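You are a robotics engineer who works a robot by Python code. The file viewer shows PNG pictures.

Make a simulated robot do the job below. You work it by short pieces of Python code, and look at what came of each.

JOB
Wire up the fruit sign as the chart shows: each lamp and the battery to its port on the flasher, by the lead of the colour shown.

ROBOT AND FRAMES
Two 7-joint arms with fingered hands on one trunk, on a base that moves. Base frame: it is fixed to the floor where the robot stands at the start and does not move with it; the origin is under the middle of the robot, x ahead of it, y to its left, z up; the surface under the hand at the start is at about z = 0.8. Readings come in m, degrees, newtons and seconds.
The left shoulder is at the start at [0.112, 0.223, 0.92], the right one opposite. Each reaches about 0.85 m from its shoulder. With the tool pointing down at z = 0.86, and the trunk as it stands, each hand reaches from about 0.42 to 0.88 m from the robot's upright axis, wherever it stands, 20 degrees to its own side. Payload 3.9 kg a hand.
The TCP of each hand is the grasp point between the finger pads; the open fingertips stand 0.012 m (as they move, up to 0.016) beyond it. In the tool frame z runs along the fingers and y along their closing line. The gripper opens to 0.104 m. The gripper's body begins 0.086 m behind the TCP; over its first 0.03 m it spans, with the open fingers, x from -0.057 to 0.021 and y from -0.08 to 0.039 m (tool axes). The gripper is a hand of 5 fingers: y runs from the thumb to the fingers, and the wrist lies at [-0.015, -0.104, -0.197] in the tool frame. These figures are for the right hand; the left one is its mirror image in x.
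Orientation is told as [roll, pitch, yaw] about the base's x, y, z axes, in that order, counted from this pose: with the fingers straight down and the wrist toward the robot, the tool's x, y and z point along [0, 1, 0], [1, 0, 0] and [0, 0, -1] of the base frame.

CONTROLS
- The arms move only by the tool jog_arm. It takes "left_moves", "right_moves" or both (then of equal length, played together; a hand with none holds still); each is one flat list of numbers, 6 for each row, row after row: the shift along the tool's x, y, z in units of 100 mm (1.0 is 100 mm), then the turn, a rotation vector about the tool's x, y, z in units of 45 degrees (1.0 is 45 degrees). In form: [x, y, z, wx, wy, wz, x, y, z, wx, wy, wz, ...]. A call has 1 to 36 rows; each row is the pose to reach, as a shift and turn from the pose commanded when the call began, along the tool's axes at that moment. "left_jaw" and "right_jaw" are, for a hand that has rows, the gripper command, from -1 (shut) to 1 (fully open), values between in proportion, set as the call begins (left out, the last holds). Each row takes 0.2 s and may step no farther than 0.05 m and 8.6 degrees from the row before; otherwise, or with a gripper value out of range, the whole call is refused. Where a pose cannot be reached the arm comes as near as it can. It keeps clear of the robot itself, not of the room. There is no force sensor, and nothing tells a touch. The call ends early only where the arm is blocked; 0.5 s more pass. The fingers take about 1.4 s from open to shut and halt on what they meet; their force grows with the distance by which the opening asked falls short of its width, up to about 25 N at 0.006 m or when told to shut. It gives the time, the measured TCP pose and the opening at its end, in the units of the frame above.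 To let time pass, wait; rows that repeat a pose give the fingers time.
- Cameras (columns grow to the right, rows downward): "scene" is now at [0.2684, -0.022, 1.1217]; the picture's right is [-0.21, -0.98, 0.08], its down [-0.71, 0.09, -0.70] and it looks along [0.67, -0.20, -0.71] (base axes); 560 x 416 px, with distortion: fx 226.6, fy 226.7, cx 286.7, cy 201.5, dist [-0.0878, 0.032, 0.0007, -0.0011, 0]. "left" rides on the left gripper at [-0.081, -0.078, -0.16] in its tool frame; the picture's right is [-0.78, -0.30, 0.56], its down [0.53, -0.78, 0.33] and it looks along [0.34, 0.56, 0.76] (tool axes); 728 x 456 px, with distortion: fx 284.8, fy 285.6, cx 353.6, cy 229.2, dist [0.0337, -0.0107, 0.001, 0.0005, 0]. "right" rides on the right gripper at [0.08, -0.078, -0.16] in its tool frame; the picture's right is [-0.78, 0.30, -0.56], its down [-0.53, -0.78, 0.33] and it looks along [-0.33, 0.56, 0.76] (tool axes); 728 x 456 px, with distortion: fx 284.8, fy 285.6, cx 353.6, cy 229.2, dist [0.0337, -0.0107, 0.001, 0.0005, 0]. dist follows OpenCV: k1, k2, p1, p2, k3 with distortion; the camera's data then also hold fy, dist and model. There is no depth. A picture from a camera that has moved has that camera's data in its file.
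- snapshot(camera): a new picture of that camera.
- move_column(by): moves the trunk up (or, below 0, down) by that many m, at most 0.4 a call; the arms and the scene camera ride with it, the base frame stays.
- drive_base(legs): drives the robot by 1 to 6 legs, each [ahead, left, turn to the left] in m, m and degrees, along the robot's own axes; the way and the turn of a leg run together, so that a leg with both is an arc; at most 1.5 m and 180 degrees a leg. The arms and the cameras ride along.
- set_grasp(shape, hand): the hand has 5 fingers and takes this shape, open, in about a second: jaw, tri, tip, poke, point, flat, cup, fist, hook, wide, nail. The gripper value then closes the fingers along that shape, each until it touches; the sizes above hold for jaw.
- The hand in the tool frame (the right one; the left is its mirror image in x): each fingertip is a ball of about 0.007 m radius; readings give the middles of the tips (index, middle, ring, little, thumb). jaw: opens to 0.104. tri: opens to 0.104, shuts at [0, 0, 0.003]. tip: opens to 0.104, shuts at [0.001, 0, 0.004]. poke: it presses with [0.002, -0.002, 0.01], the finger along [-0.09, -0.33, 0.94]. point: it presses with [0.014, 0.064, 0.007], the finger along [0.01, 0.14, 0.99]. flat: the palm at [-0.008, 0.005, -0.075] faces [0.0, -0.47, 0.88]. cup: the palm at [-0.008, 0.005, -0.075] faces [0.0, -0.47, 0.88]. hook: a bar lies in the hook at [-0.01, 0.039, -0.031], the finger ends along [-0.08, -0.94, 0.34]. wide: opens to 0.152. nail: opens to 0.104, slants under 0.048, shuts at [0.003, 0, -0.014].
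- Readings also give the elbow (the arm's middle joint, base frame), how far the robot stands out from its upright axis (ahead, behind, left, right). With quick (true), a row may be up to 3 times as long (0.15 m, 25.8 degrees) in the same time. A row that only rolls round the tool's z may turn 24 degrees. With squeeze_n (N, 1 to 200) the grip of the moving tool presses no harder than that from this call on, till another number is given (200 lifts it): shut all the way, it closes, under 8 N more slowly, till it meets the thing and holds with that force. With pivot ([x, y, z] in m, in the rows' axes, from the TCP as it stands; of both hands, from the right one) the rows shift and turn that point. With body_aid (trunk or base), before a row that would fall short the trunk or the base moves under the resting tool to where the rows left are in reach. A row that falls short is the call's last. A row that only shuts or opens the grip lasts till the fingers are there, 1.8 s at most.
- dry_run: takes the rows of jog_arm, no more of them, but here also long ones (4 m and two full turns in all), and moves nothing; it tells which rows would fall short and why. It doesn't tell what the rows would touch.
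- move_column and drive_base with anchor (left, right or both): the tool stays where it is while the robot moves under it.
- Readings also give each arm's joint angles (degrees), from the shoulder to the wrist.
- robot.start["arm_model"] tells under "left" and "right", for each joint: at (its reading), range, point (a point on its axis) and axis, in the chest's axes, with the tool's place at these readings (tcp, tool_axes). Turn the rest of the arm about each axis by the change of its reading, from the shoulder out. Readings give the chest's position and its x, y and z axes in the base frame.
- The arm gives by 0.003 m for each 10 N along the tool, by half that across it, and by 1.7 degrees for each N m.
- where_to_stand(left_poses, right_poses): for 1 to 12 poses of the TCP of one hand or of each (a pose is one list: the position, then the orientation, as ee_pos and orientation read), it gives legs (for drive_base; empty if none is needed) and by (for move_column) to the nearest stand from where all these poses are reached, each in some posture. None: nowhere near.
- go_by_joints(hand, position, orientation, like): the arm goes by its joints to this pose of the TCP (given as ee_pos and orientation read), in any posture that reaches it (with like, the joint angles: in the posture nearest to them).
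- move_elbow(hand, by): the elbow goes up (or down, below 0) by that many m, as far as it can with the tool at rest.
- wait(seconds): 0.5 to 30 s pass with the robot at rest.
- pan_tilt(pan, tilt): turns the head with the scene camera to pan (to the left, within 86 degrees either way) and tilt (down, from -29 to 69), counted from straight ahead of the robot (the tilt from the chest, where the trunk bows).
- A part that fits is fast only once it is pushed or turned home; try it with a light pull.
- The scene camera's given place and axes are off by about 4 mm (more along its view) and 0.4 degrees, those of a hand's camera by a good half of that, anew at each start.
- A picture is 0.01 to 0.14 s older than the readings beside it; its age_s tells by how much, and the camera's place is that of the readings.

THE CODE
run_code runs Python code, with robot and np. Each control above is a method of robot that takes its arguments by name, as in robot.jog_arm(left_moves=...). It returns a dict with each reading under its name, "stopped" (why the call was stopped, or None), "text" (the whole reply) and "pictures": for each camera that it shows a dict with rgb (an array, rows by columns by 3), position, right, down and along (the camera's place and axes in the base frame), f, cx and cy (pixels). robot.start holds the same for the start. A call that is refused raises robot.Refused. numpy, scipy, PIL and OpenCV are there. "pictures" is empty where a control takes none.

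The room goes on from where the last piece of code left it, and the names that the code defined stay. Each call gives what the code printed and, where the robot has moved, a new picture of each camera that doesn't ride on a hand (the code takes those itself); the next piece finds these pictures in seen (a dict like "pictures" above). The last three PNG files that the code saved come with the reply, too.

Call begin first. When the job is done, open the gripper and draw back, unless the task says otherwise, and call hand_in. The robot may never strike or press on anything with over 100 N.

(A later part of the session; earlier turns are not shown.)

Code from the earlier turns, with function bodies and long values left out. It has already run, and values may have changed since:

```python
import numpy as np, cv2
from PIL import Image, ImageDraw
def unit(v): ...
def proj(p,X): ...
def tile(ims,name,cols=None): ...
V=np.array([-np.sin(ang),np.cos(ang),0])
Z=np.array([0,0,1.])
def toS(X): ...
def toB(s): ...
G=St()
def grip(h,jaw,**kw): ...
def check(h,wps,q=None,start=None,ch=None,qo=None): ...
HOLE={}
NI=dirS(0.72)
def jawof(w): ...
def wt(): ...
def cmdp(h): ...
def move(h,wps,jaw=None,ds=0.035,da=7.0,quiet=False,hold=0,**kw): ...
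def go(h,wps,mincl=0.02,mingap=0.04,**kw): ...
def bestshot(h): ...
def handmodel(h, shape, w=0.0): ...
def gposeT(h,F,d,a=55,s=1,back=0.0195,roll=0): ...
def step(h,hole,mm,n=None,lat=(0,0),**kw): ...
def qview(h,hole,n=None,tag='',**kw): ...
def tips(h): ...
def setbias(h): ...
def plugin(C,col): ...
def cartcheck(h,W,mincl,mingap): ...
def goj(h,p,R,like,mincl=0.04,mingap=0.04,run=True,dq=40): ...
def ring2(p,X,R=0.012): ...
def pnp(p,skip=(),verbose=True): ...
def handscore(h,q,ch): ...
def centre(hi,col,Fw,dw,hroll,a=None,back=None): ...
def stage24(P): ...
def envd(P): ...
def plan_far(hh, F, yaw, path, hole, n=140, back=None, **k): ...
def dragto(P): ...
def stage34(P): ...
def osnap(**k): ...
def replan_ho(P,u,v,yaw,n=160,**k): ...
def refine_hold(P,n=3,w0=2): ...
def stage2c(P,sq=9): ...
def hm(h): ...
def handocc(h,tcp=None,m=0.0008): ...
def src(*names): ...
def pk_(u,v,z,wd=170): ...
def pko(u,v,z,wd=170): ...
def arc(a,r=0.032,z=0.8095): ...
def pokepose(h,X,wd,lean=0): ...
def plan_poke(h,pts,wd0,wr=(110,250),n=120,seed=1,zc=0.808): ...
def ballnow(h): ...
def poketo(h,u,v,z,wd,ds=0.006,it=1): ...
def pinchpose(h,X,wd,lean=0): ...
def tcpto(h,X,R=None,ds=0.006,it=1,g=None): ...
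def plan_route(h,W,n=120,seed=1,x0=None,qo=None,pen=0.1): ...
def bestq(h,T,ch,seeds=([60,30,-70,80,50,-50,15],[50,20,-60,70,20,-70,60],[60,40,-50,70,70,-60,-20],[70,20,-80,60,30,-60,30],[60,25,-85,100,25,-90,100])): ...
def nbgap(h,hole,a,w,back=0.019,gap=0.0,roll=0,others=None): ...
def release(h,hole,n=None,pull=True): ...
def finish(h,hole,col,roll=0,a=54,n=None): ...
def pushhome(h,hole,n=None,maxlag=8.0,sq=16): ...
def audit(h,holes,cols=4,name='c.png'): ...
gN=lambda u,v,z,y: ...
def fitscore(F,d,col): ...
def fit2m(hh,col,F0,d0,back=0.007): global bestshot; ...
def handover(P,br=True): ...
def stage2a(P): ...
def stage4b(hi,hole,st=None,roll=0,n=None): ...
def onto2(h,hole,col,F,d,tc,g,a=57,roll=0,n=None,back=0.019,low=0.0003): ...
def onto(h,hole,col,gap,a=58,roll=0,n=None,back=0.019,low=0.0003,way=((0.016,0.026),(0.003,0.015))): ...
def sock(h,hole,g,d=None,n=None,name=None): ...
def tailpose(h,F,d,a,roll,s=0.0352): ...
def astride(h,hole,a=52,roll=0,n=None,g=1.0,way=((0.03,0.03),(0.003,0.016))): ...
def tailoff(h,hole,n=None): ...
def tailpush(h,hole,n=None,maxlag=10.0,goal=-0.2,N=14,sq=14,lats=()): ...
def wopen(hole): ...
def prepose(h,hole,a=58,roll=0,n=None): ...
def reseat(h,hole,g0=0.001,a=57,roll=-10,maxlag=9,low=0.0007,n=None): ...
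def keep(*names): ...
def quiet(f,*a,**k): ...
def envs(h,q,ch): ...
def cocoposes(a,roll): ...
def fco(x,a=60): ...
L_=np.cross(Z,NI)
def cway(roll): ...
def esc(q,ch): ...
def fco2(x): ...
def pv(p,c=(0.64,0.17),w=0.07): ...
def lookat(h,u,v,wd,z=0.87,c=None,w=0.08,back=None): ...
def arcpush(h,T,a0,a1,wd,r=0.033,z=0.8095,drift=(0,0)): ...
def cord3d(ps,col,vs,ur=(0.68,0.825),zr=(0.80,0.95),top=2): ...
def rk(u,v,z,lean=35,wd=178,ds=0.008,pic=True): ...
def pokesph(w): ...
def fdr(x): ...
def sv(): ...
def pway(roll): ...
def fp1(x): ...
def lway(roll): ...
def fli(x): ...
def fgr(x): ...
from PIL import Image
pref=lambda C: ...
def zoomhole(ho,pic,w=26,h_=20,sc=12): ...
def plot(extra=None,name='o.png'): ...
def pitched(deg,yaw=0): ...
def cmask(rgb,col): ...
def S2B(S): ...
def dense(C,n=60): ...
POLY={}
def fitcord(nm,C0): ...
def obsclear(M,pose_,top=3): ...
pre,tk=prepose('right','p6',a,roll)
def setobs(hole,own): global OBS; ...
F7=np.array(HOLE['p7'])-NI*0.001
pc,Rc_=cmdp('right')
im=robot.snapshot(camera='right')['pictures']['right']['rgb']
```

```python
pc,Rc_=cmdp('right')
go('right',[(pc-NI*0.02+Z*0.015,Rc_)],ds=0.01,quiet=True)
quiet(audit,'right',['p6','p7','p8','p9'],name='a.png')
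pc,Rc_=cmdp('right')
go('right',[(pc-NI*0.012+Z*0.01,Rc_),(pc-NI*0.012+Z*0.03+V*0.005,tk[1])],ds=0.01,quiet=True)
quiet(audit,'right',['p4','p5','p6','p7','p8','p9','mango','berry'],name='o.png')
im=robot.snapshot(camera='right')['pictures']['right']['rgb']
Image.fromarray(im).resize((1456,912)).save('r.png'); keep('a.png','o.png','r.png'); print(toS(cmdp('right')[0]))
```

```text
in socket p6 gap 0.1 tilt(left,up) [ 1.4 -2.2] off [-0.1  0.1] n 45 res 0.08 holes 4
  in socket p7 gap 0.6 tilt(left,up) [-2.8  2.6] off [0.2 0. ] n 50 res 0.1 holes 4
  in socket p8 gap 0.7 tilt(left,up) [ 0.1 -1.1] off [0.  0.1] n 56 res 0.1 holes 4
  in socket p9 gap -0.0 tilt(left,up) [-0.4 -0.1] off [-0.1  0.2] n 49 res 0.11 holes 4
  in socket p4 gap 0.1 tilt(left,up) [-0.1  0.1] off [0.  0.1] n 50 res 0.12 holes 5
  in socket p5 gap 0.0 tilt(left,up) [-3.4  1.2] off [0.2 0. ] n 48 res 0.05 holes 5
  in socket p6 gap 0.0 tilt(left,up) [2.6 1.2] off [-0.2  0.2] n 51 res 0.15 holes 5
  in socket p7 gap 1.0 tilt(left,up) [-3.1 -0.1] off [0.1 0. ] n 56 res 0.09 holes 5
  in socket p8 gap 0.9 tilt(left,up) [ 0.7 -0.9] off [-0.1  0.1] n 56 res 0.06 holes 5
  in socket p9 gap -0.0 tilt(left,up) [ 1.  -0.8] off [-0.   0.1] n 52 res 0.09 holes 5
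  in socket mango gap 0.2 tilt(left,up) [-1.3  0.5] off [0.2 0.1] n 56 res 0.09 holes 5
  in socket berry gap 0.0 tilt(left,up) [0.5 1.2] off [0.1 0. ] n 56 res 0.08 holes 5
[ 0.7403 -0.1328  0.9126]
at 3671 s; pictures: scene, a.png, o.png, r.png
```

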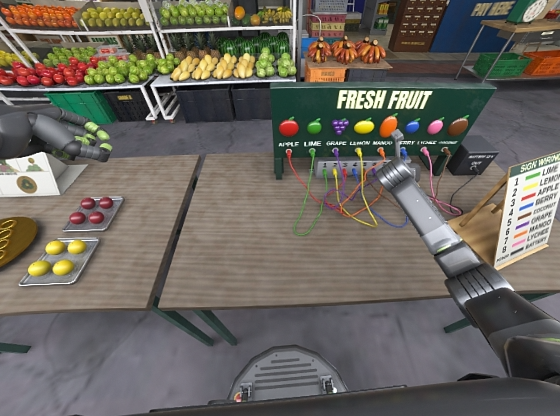

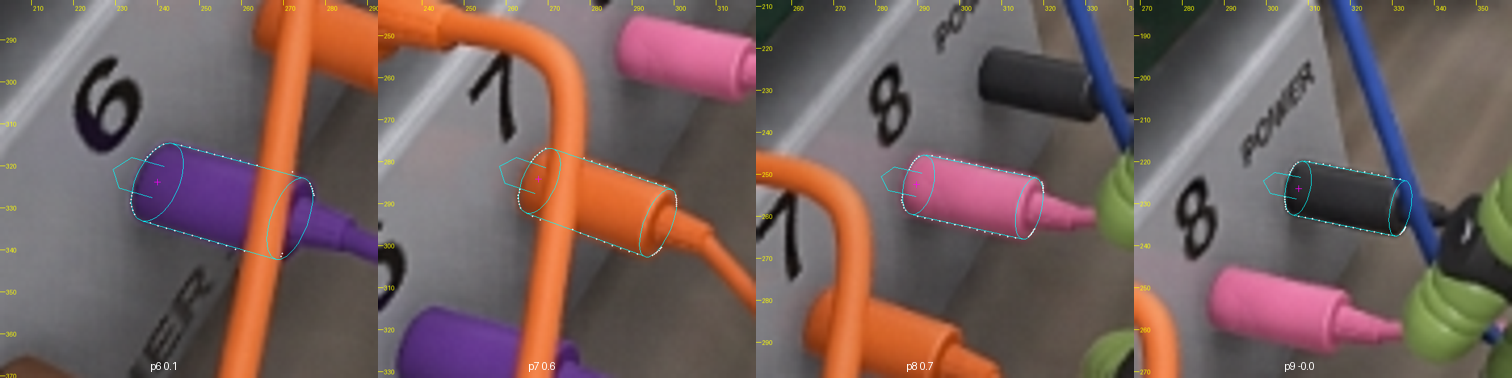

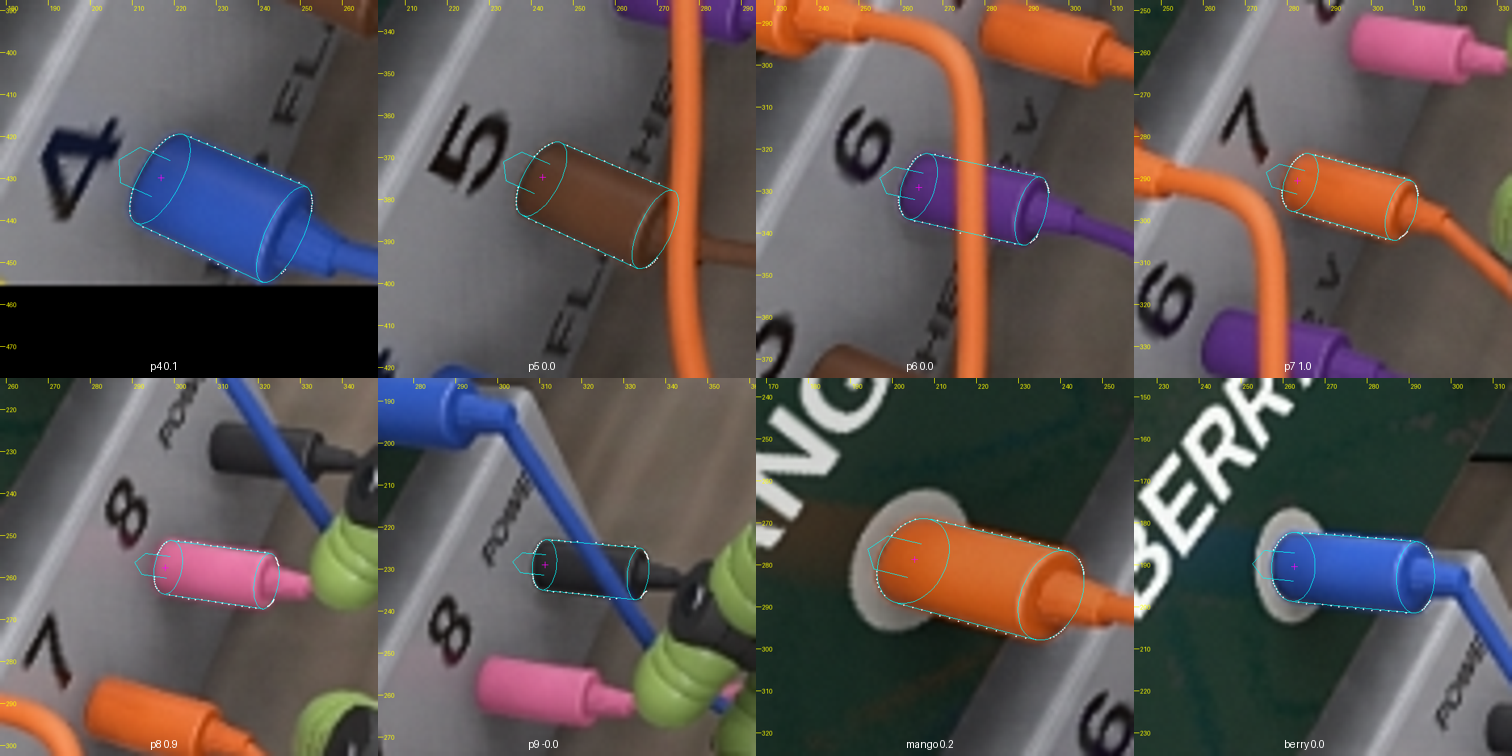

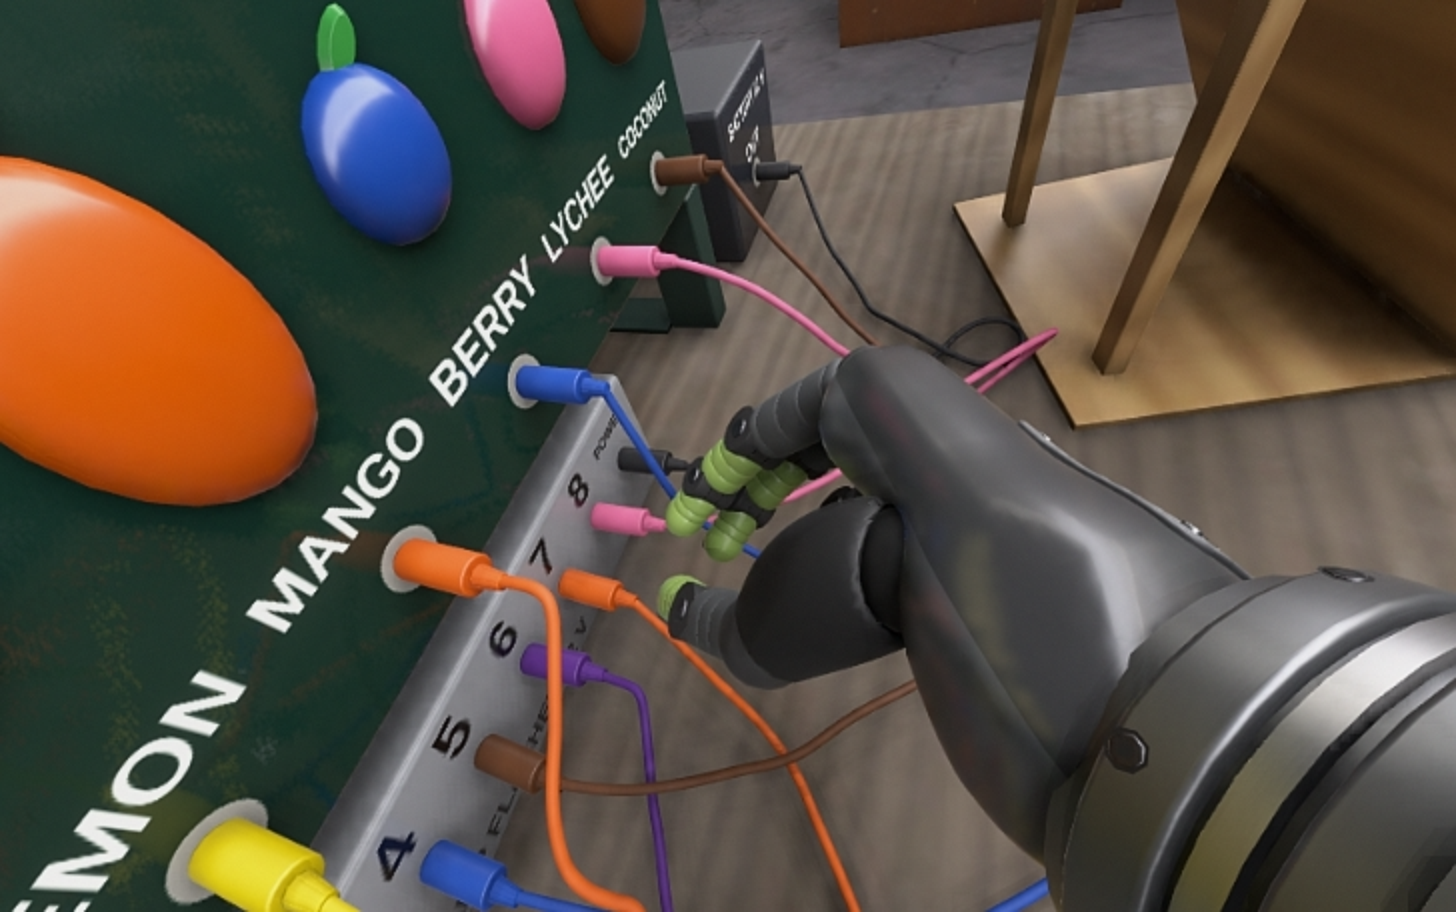

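```python
Mo=handmodel('right','tri',0.004); Mg=handmodel('right','tri',0.0)
for a in (42,45):
  for roll in (-10,-7,-4):
    for back in (0.019,0.021):
        t2=gposeT('right',F7,NI,a,1,back,roll); print(a,roll,back,obsclear(Mo,t2,4),'| shut',obsclear(Mg,(t2[0]+NI*0.002,t2[1]),2))
t2=gposeT('right',F7,NI,45,1,0.019,-7); print(check('right',[(t2[0]+NI*0.003,t2[1])])['cl'])
```

```text
42 -10 0.019 [(-2.0, 'blueT'), (1.5, 'p6'), (3.3, 'p6t'), (4.5, 'p8')] | shut [(-1.5, 'blueT'), (4.6, 'p6')]
42 -10 0.021 [(-2.6, 'blueT'), (2.4, 'p6'), (3.4, 'p6t'), (5.1, 'p8t')] | shut [(-2.0, 'blueT'), (5.1, 'p6')]
42 -7 0.019 [(-3.6, 'blueT'), (2.4, 'p6'), (3.9, 'p8t'), (4.1, 'p8')] | shut [(-2.9, 'blueT'), (5.4, 'p6')]
42 -7 0.021 [(-4.0, 'blueT'), (3.2, 'p6'), (4.0, 'p8t'), (4.8, 'p6t')] | shut [(-3.1, 'blueT'), (6.0, 'p6')]
42 -4 0.019 [(-5.3, 'blueT'), (2.7, 'p8t'), (3.4, 'p6'), (3.8, 'p8')] | shut [(-4.1, 'blueT'), (5.9, 'p8')]
42 -4 0.021 [(-5.9, 'blueT'), (2.8, 'p8t'), (3.8, 'p6'), (4.9, 'p8')] | shut [(-4.3, 'blueT'), (5.9, 'p8t')]
45 -10 0.019 [(-2.8, 'blueT'), (1.6, 'p6'), (3.0, 'p6t'), (4.3, 'p8')] | shut [(-2.6, 'blueT'), (4.6, 'p6')]
45 -10 0.021 [(-3.2, 'blueT'), (2.5, 'p6'), (3.0, 'p6t'), (4.5, 'p8t')] | shut [(-2.6, 'blueT'), (5.2, 'p6')]
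45 -7 0.019 [(-4.5, 'blueT'), (2.4, 'p6'), (3.3, 'p8t'), (4.0, 'p8')] | shut [(-3.5, 'blueT'), (5.4, 'p6')]
45 -7 0.021 [(-4.5, 'blueT'), (3.2, 'p6'), (3.3, 'p8t'), (4.3, 'p6t')] | shut [(-3.8, 'blueT'), (6.0, 'p6')]
45 -4 0.019 [(-5.7, 'blueT'), (2.1, 'p8t'), (3.3, 'p6'), (3.6, 'p8')] | shut [(-4.4, 'blueT'), (5.5, 'p8t')]
45 -4 0.021 [(-6.2, 'blueT'), (2.2, 'p8t'), (3.8, 'p6'), (4.4, 'pinkB')] | shut [(-4.8, 'blueT'), (5.5, 'p8t')]
(0.031, 'cam-sign')
at 3671 s; pictures: none, as the robot has not moved
```

```python
t2=gposeT('right',F7,NI,45,1,0.021,-7); u_=unit(np.cross(NI,t2[1][:,1])); u_*=np.sign(u_[2])
go('right',[(t2[0]-NI*0.05+u_*0.038,t2[1])],ds=0.012,da=4,quiet=True,mincl=0.035)
quiet(onto,'right','p7','orange',0.0008,a=45,roll=-7,back=0.021,low=0.0012,way=((0.02,0.026),(0.003,0.015)))
print(tips('right'), G.r['right_opening'])
im=robot.snapshot(camera='right')['pictures']['right']['rgb']
Image.fromarray(im).crop((200,150,480,400)).resize((1120,1000),Image.BICUBIC).save('r.png'); keep('r.png'); print(G.last['gap'],G.last['lag'],np.degrees(G.last['dw']@np.c_[L_,Z]))
```

```text
in socket p7 gap 0.5 tilt(left,up) [-2.7  2.7] off [0.1 0.1] n 51 res 0.08 holes 5
  closed idx [9.  8.9 5. ] mid [-9.4  7.4  3.6] th [ -0.6 -14.    2.5] t 3681.2
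  in socket p7 gap 0.7 tilt(left,up) [-2.6 -0.1] off [0.2 0. ] n 38 res 0.12 holes 2
idx [9.  8.9 5. ] mid [-9.4  7.4  3.6] th [ -0.6 -14.    2.5] t 3681.2 0.0052
0.8915978664213229 [-0.0016 -0.7019 -0.6701] [-2.052   1.1386]
at 3681 s; pictures: scene, r.png
```

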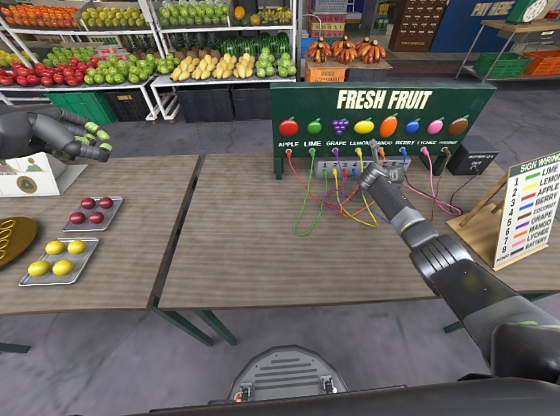

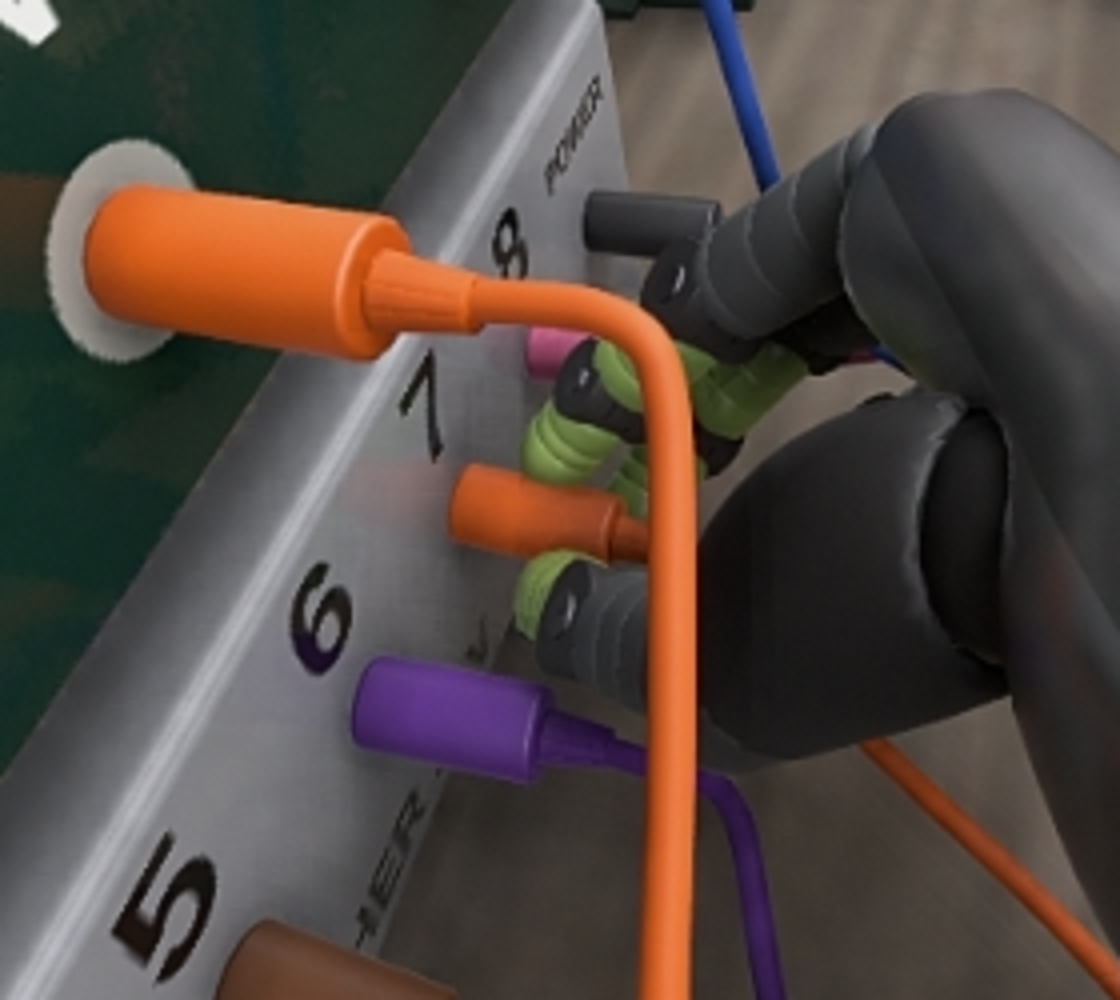

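```python
grip('right',-1,squeeze_n=14)
L=qview('right','p7',NI,tag='sq')
for k in range(6):
    tl=np.degrees(L['dw']@np.c_[L_,Z]); lat=np.clip(0.3*tl,-0.9,0.9)
    dx=1.5 if L['lag'][0]>-5.5 else 0.0
    L=step('right','p7',dx,NI,lat=tuple(lat))
    if L['x'][0]<-0.0035 or L['lag'][0]<-7.5: break
print(tips('right'))
tile(G.sims[-8:],'c.png',cols=4); keep('c.png')
```

```text
sq gap 0.9 tip [0.4 1. ] dir [-1.2  0.3] lag [-0.  -0.3 -0.4] slip [-0.2  0.6 -0.5] [ 0.5 -1.4] holes 2 n 36 open 0.0047
   +1.5 gap 0.9 tip [0.3 0.8] dir [-0.8  0.4] lag [-1.5 -0.3 -0.7] slip [-0.1  0.5 -0.5] [ 0.7 -1.8] holes 2 n 36 open 0.0039
   +1.5 gap 0.9 tip [0.6 0.8] dir [-0.3 -0.2] lag [-2.8 -0.3 -0.5] slip [-0.3  0.4 -0.4] [ 0.2 -2.4] holes 2 n 35 open 0.0043
   +1.5 gap 0.2 tip [ 0.  -0.1] dir [ 0.  -1.7] lag [-3.3 -0.9 -0.2] slip [-0.7  0.3 -0.2] [-1.1 -3. ] holes 2 n 36 open 0.0043
   +1.5 gap 0.2 tip [-0.  -0.1] dir [-0.3 -1.5] lag [-4.7 -0.8  0.1] slip [-0.7  0.3 -0.2] [-1.1 -2.6] holes 2 n 36 open 0.0044
   +1.5 gap 0.3 tip [0.2 0.1] dir [-0.6 -1.4] lag [-5.5 -0.4  0.6] slip [-1.5  0.3 -0.2] [-1.  -2.4] holes 2 n 36 open 0.0044
   +0.0 gap 0.3 tip [0.1 0. ] dir [-0.7 -1.4] lag [-5.3 -0.1  1.1] slip [-1.8  0.4 -0.2] [-1.  -2.2] holes 2 n 35 open 0.0044
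idx [9.  8.9 5. ] mid [-9.1  7.5  4.4] th [ -0.9 -13.    2.8] t 3685.1
at 3685 s; pictures: scene, c.png
```

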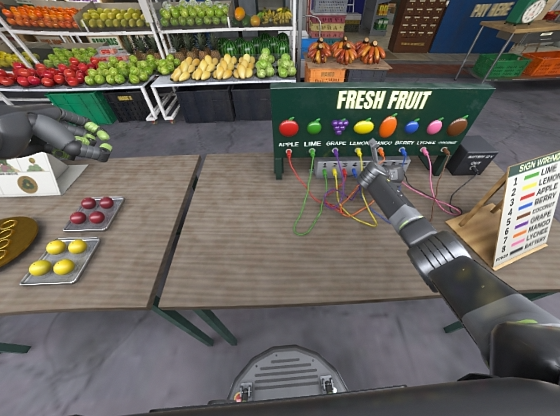

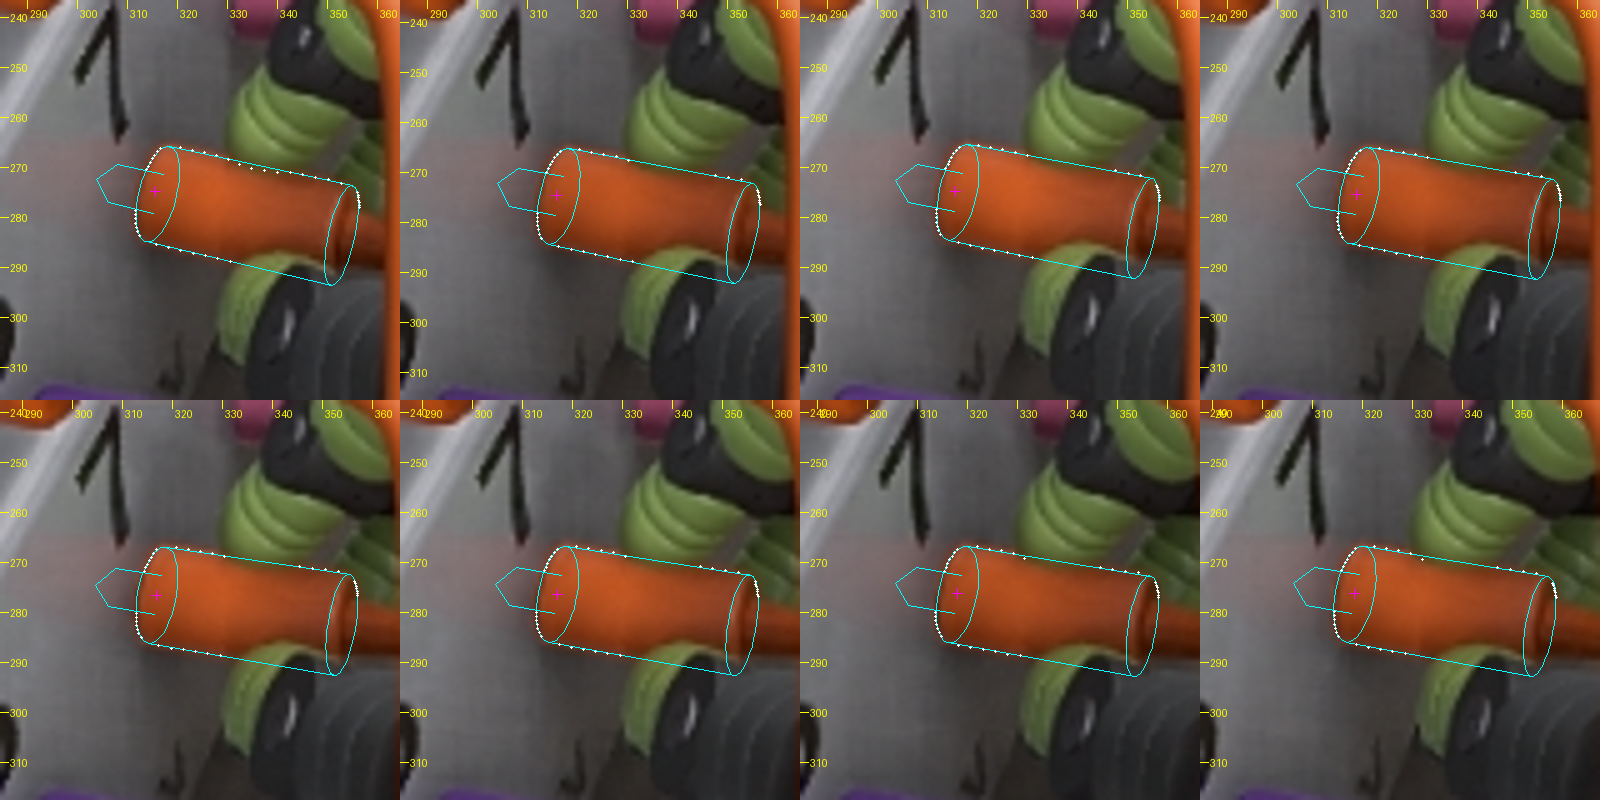

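```python
for k in range(2):
    L=G.last; pc,Rc_=cmdp('right'); lag=np.array(L['lag'])
    d=NI*(lag[0]+0.8)*(0.5 if k==0 else 0.9)+(L_*(lag[1]+0.3)+Z*(lag[2]+0.4))*(0.3 if k==0 else 0.5)
    move('right',(pc+d/1000,Rc_),quiet=True)
    L=qview('right','p7',NI,tag='un%d'%k)
grip('right',jawof(0.017)); G.filled.add('p7'); G.held.pop('right')
print(tips('right'))
pc,Rc_=cmdp('right'); u_=unit(np.cross(NI,Rc_[:,1])); u_*=np.sign(u_[2])
move('right',[(pc-NI*0.001+u_*0.008,Rc_),(pc-NI*0.004+u_*0.017,Rc_),(pc-NI*0.022+u_*0.027,Rc_),(pc-NI*0.05+u_*0.04,Rc_)],ds=0.006,quiet=True)
quiet(audit,'right',['p6','p7','p8','p9'],name='a.png')
go('right',[(toB([0.7403,-0.1328,0.9126]),tk[1])],ds=0.01,quiet=True)
quiet(audit,'right',['p4','p5','p6','p7','p8','p9','mango','berry','lychee','coconut','batt'],name='o.png')
im=robot.snapshot(camera='right')['pictures']['right']['rgb']
Image.fromarray(im).resize((1456,912)).save('r.png'); keep('a.png','o.png','r.png')
```

```text
un0 gap 0.1 tip [0.1 0.1] dir [-1.1 -1.5] lag [-3.2  0.   0.5] slip [-1.4  0.5 -0.3] [-1.3 -1.8] holes 2 n 36 open 0.0044
   un1 gap -0.1 tip [-0.1  0. ] dir [-1.  -1.1] lag [-1.3 -0.3 -0.1] slip [-1.   0.5 -0.3] [-1.  -1.8] holes 2 n 36 open 0.0043
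idx [ 8.7 16.9  3.6] mid [-9.3 14.3  2.8] th [  0.8 -17.4   3.6] t 3687.5
  in socket p6 gap 0.7 tilt(left,up) [-5.8 -9.4] off [ 0.  -0.1] n 49 res 0.1 holes 5
  in socket p7 gap 0.0 tilt(left,up) [-0.  -0.8] off [-0.   0.1] n 51 res 0.1 holes 5
  in socket p8 gap 1.2 tilt(left,up) [ 1.2 -4.5] off [-0.3  0.2] n 56 res 0.1 holes 5
  in socket p9 gap -0.0 tilt(left,up) [-0.4 -0.5] off [-0.2  0.2] n 54 res 0.1 holes 5
  in socket p4 gap -0.1 tilt(left,up) [0.1 1. ] off [0.1 0.2] n 48 res 0.12 holes 5
  in socket p5 gap 0.1 tilt(left,up) [-3.8 -2.2] off [ 0.2 -0. ] n 56 res 0.07 holes 5
  in socket p6 gap -0.2 tilt(left,up) [-2.1  2.3] off [0.2 0. ] n 51 res 0.11 holes 5
  in socket p7 gap 0.2 tilt(left,up) [-0.8 -1.9] off [-0.1  0.1] n 56 res 0.1 holes 5
  in socket p8 gap 1.0 tilt(left,up) [ 1.7 -4.8] off [-0.3  0.2] n 56 res 0.08 holes 5
  in socket p9 gap -0.2 tilt(left,up) [ 1.  -0.5] off [0.  0.1] n 54 res 0.08 holes 5
  in socket mango gap 0.2 tilt(left,up) [-1.1  0.8] off [0.2 0.2] n 56 res 0.08 holes 5
  in socket berry gap 0.0 tilt(left,up) [0.9 1.3] off [0.1 0. ] n 56 res 0.08 holes 5
  in socket lychee gap 0.6 tilt(left,up) [0.7 0.3] off [ 0.2 -0.1] n 56 res 0.22 holes 5
  in socket coconut gap 0.1 tilt(left,up) [ 0.7 -1.6] off [ 0.1 -0. ] n 56 res 0.12 holes 5
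  in socket batt gap 0.2 tilt(left,up) [-1.4  0.8] off [ 0.1 -0.2] n 55 res 0.1 holes 5
at 3693 s; pictures: scene, a.png, o.png, r.png
```

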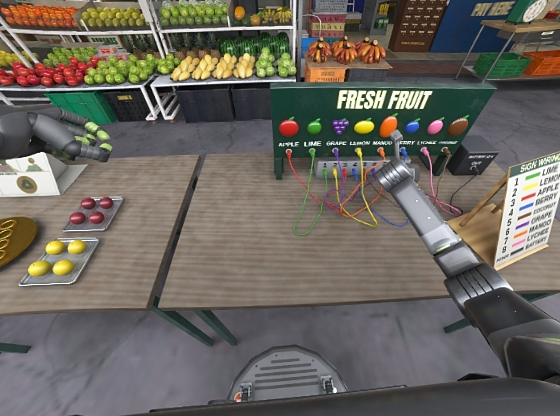

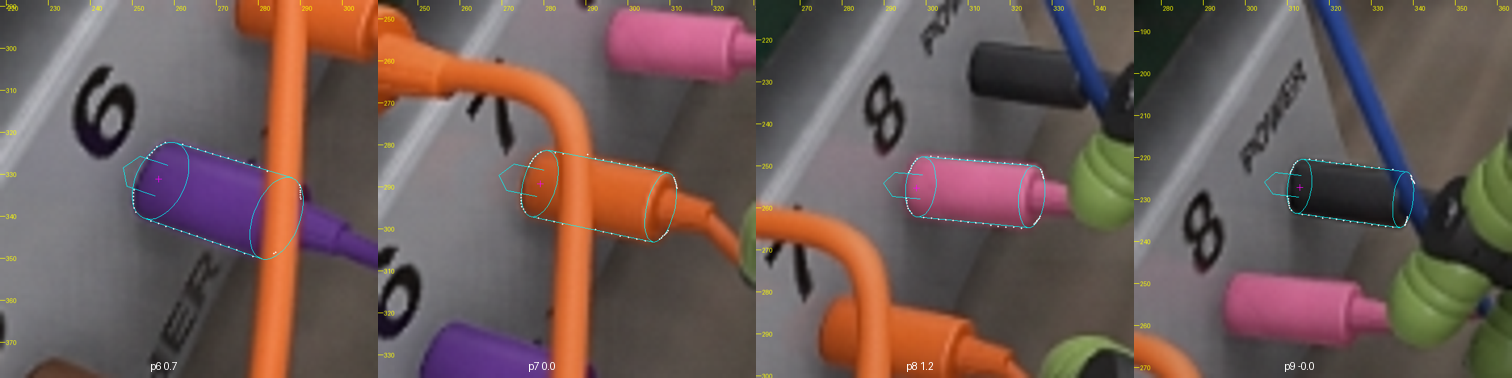

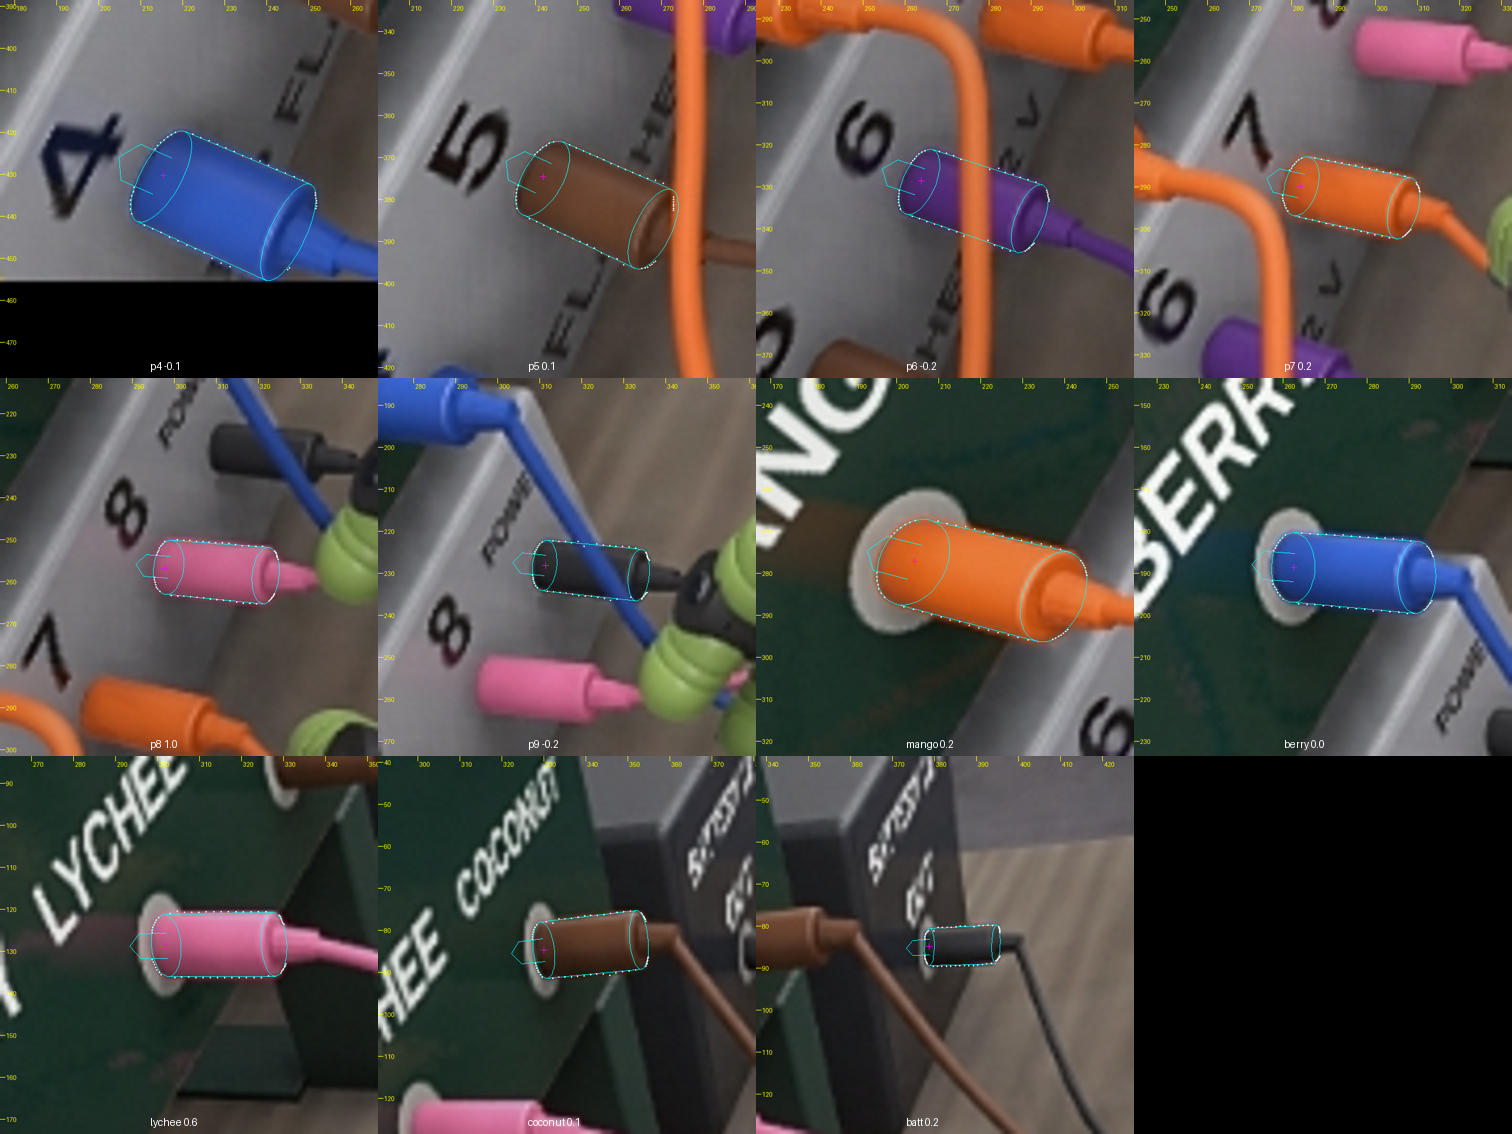

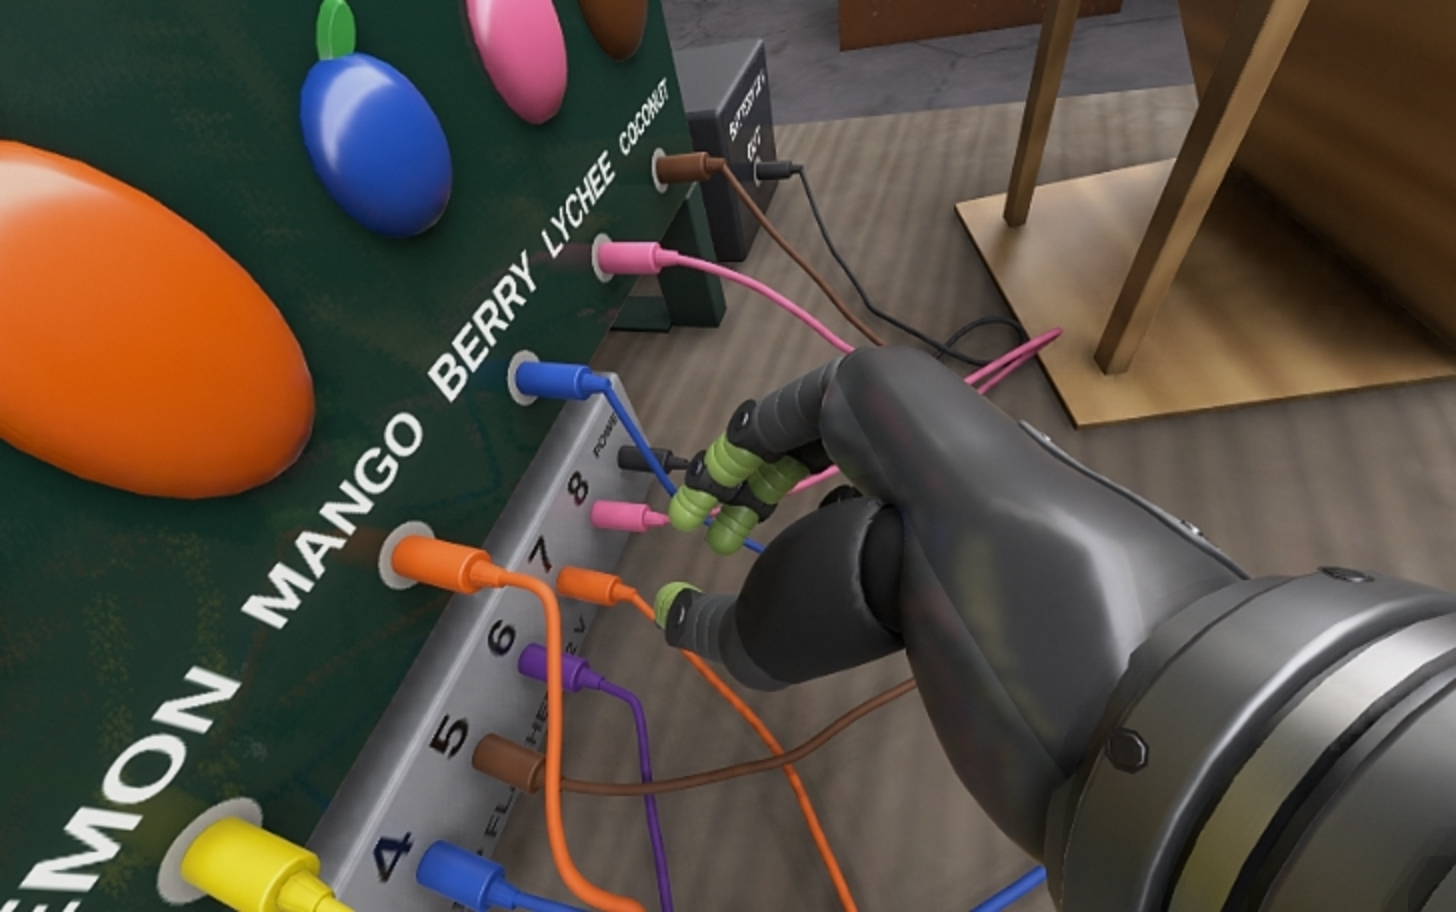

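```python
POLY['blackB']=dense([[0.8,-0.214,0.845],[0.78,-0.214,0.843],[0.76,-0.215,0.835],[0.735,-0.24,0.82],[0.72,-0.29,0.805]],80)
POLY['pinkT']=dense([[0.8,-0.267,0.935],[0.77,-0.267,0.933],[0.73,-0.27,0.915],[0.69,-0.275,0.885],[0.66,-0.285,0.85]],80)
setobs('p8','pinkB')
F8=np.array(HOLE['p8'])-NI*0.0008
Mo=handmodel('right','tri',0.004)
for a in (42,46,50):
  for roll in (-16,-11,-6):
        t2=gposeT('right',F8,NI,a,1,0.021,roll); print(a,roll,obsclear(Mo,t2,5))
t2=gposeT('right',F8,NI,45,1,0.021,-11); u_=unit(np.cross(NI,t2[1][:,1])); u_*=np.sign(u_[2])
print(check('right',[(t2[0]+NI*0.003,t2[1])])['cl'])
for b,up_ in ((0.07,0.045),(0.06,0.04),(0.05,0.038),(0.04,0.034),(0.03,0.03),(0.02,0.026),(0.003,0.015)):
    print(b,up_,obsclear(Mo,(t2[0]-NI*b+u_*up_,t2[1]),3))
```

```text
42 -16 [(-7.6, 'blueT'), (0.6, 'p7t'), (0.8, 'p7'), (2.9, 'orangeB'), (6.0, 'p9')]
42 -11 [(-7.2, 'blueT'), (2.0, 'p7'), (3.0, 'p7t'), (5.0, 'orangeB'), (5.4, 'p9')]
42 -6 [(-6.0, 'blueT'), (3.3, 'p7'), (3.7, 'p9t'), (4.9, 'p9'), (5.1, 'blackB')]
46 -16 [(-7.4, 'blueT'), (-0.1, 'p7t'), (1.2, 'p7'), (2.9, 'orangeB'), (5.7, 'p9')]
46 -11 [(-6.6, 'blueT'), (2.2, 'p7'), (2.4, 'p7t'), (4.7, 'p9t'), (4.8, 'orangeB')]
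46 -6 [(-5.5, 'blueT'), (2.7, 'p9t'), (3.4, 'p7'), (4.3, 'blackB'), (4.6, 'p7t')]
50 -16 [(-7.2, 'blueT'), (-0.9, 'p7t'), (1.6, 'p7'), (2.6, 'orangeB'), (5.4, 'p9')]
50 -11 [(-7.8, 'blueT'), (1.6, 'p7t'), (2.4, 'p7'), (3.7, 'p9t'), (4.6, 'orangeB')]
50 -6 [(-7.4, 'blueT'), (1.9, 'p9t'), (3.4, 'blackB'), (3.4, 'p7'), (4.0, 'p7t')]
(0.033, 'cam-sign')
0.07 0.045 [(25.8, 'blueT'), (46.4, 'berryt'), (49.0, 'pinkB')]
0.06 0.04 [(15.9, 'blueT'), (39.7, 'pinkB'), (41.7, 'berryt')]
0.05 0.038 [(7.1, 'blueT'), (33.7, 'pinkB'), (35.6, 'berryt')]
0.04 0.034 [(-0.1, 'blueT'), (26.7, 'pinkB'), (28.6, 'p7t')]
0.03 0.03 [(1.9, 'blueT'), (21.5, 'pinkB'), (21.8, 'p7t')]
0.02 0.026 [(6.5, 'blueT'), (17.4, 'p7t'), (19.0, 'p7')]
0.003 0.015 [(-0.7, 'blueT'), (7.9, 'p7'), (10.9, 'p7t')]
at 3693 s; pictures: none, as the robot has not moved
```

```python
a8,r8=45,-10
t2=gposeT('right',F8,NI,a8,1,0.021,r8); u_=unit(np.cross(NI,t2[1][:,1])); u_*=np.sign(u_[2])
go('right',[(t2[0]-NI*0.07+u_*0.055,t2[1]),(t2[0]-NI*0.055+u_*0.039,t2[1])],ds=0.012,da=4,quiet=True,mincl=0.035)
quiet(audit,'right',['p7','p8','p9','berry'],name='o.png')
pA=bestshot('right')
def crop_(p):
    im=Image.fromarray(p['rgb']).crop((240,150,480,380)).resize((720,690),Image.BICUBIC); d=ImageDraw.Draw(im)
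    for x,y in (proj(p,S2B(POLY['blueT'][::3]))-[240,150]+0.5)*3: d.ellipse([x-1,y-1,x+1,y+1],fill=(0,255,255))
    return im
go('right',[(t2[0]-NI*0.04+u_*0.034+L_*0.001,t2[1])],ds=0.005,quiet=True,mincl=0.03); pB=bestshot('right')
go('right',[(t2[0]-NI*0.025+u_*0.028,t2[1])],ds=0.005,quiet=True,mincl=0.03); pC=bestshot('right')
tile([crop_(pA),crop_(pB),crop_(pC)],'r.png',cols=3); keep('o.png','r.png')
```

```text
in socket p7 gap -0.0 tilt(left,up) [-0.3 -0.1] off [0.1 0.1] n 56 res 0.14 holes 4
  in socket p8 gap 0.9 tilt(left,up) [ 2.6 -2.8] off [-0.2  0.2] n 56 res 0.12 holes 4
  in socket p9 gap -0.1 tilt(left,up) [0.4 0.5] off [-0.   0.2] n 55 res 0.12 holes 4
  in socket berry gap 0.0 tilt(left,up) [1.1 1.4] off [0.2 0.1] n 56 res 0.11 holes 4
at 3699 s; pictures: scene, o.png
```

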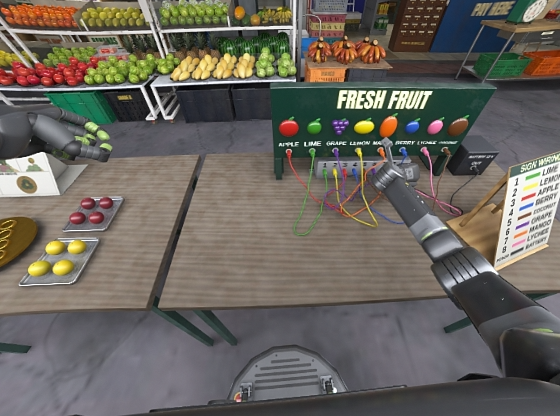

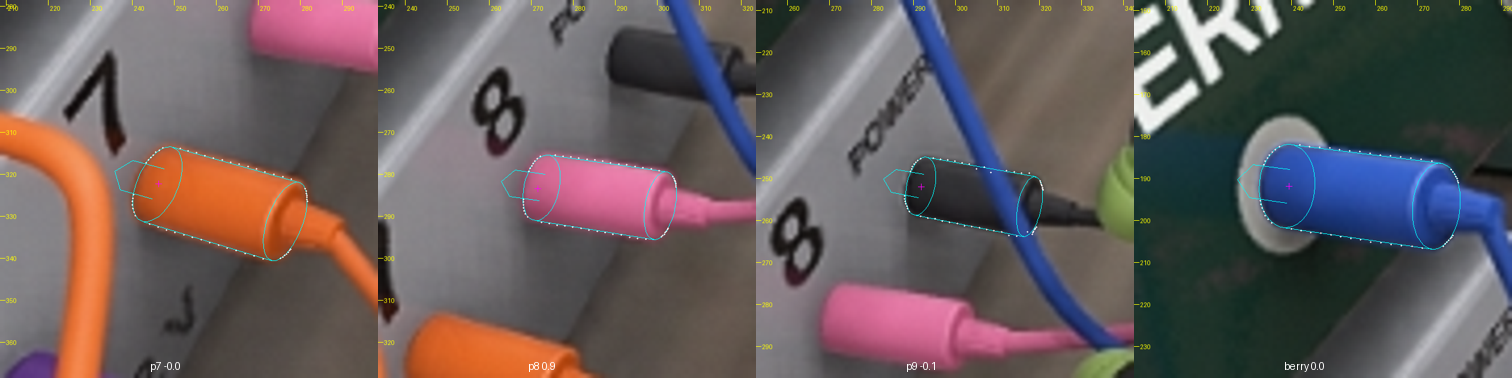

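```python
im=Image.new('RGB',(1500,480))
for i,p in enumerate((pA,pB,pC)): im.paste(crop_(p).resize((500,480)),(500*i,0))
im.save('x.png'); crop_(pC).resize((1080,1035)).save('y.png')
```

```text
at 3699 s; pictures: x.png, y.png
```

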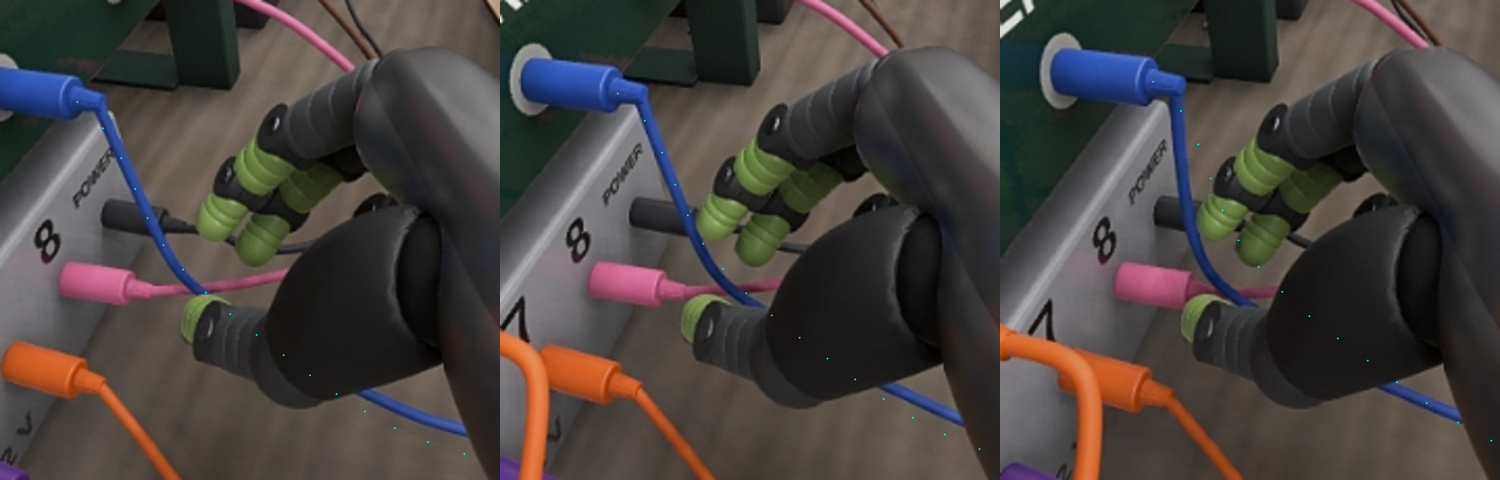

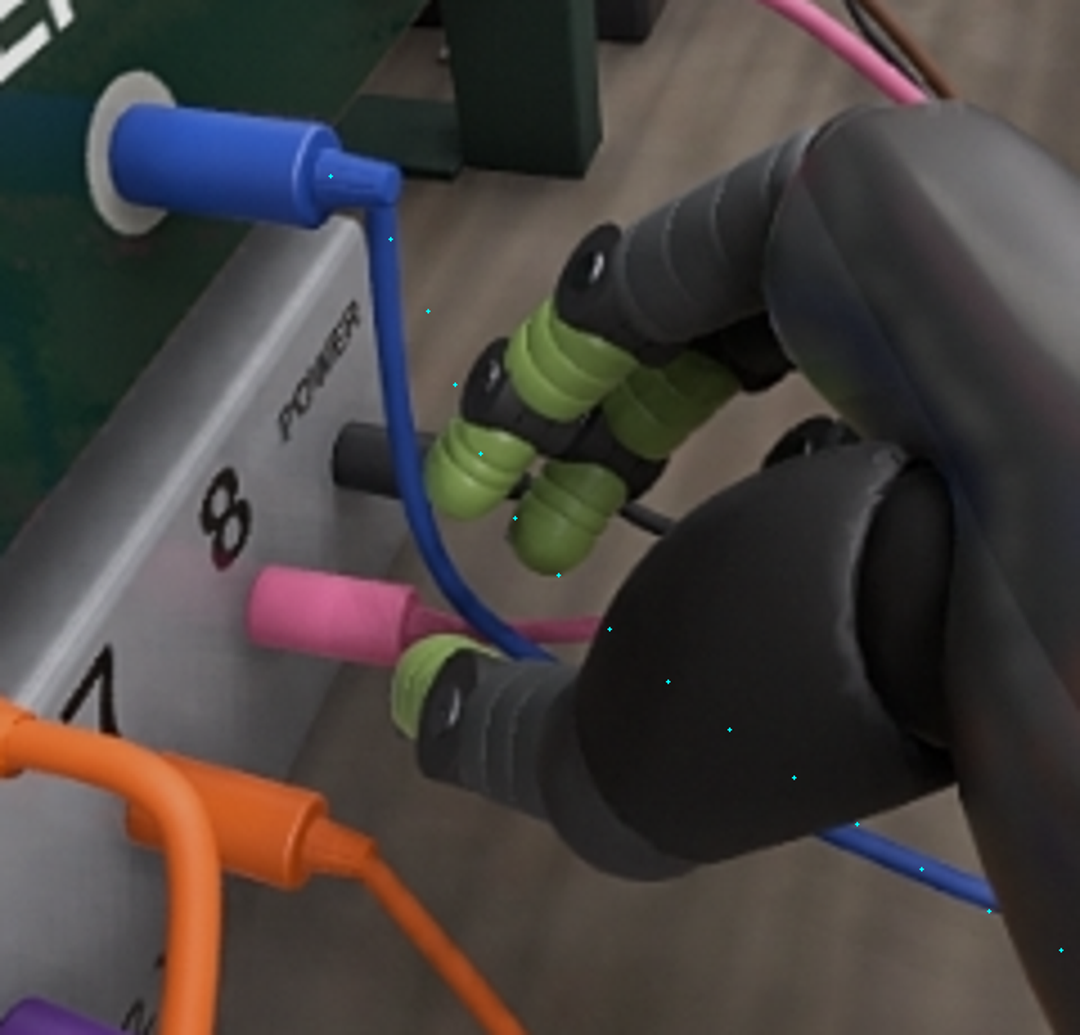

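```python
pc,Rc_=cmdp('right')
go('right',[(pc-NI*0.006-L_*0.004,Rc_)],ds=0.003,quiet=True,mincl=0.03); pA=bestshot('right')
go('right',[(pc-NI*0.004-L_*0.008,Rc_)],ds=0.003,quiet=True,mincl=0.03); pB=bestshot('right')
go('right',[(pc+NI*0.005-L_*0.007,Rc_)],ds=0.003,quiet=True,mincl=0.03); pC=bestshot('right')
im=Image.new('RGB',(1500,480))
for i,p in enumerate((pA,pB,pC)): im.paste(crop_(p).resize((500,480)),(500*i,0))
im.save('x.png'); crop_(pC).resize((1080,1035)).save('y.png')
```

```text
at 3702 s; pictures: scene, x.png, y.png
```

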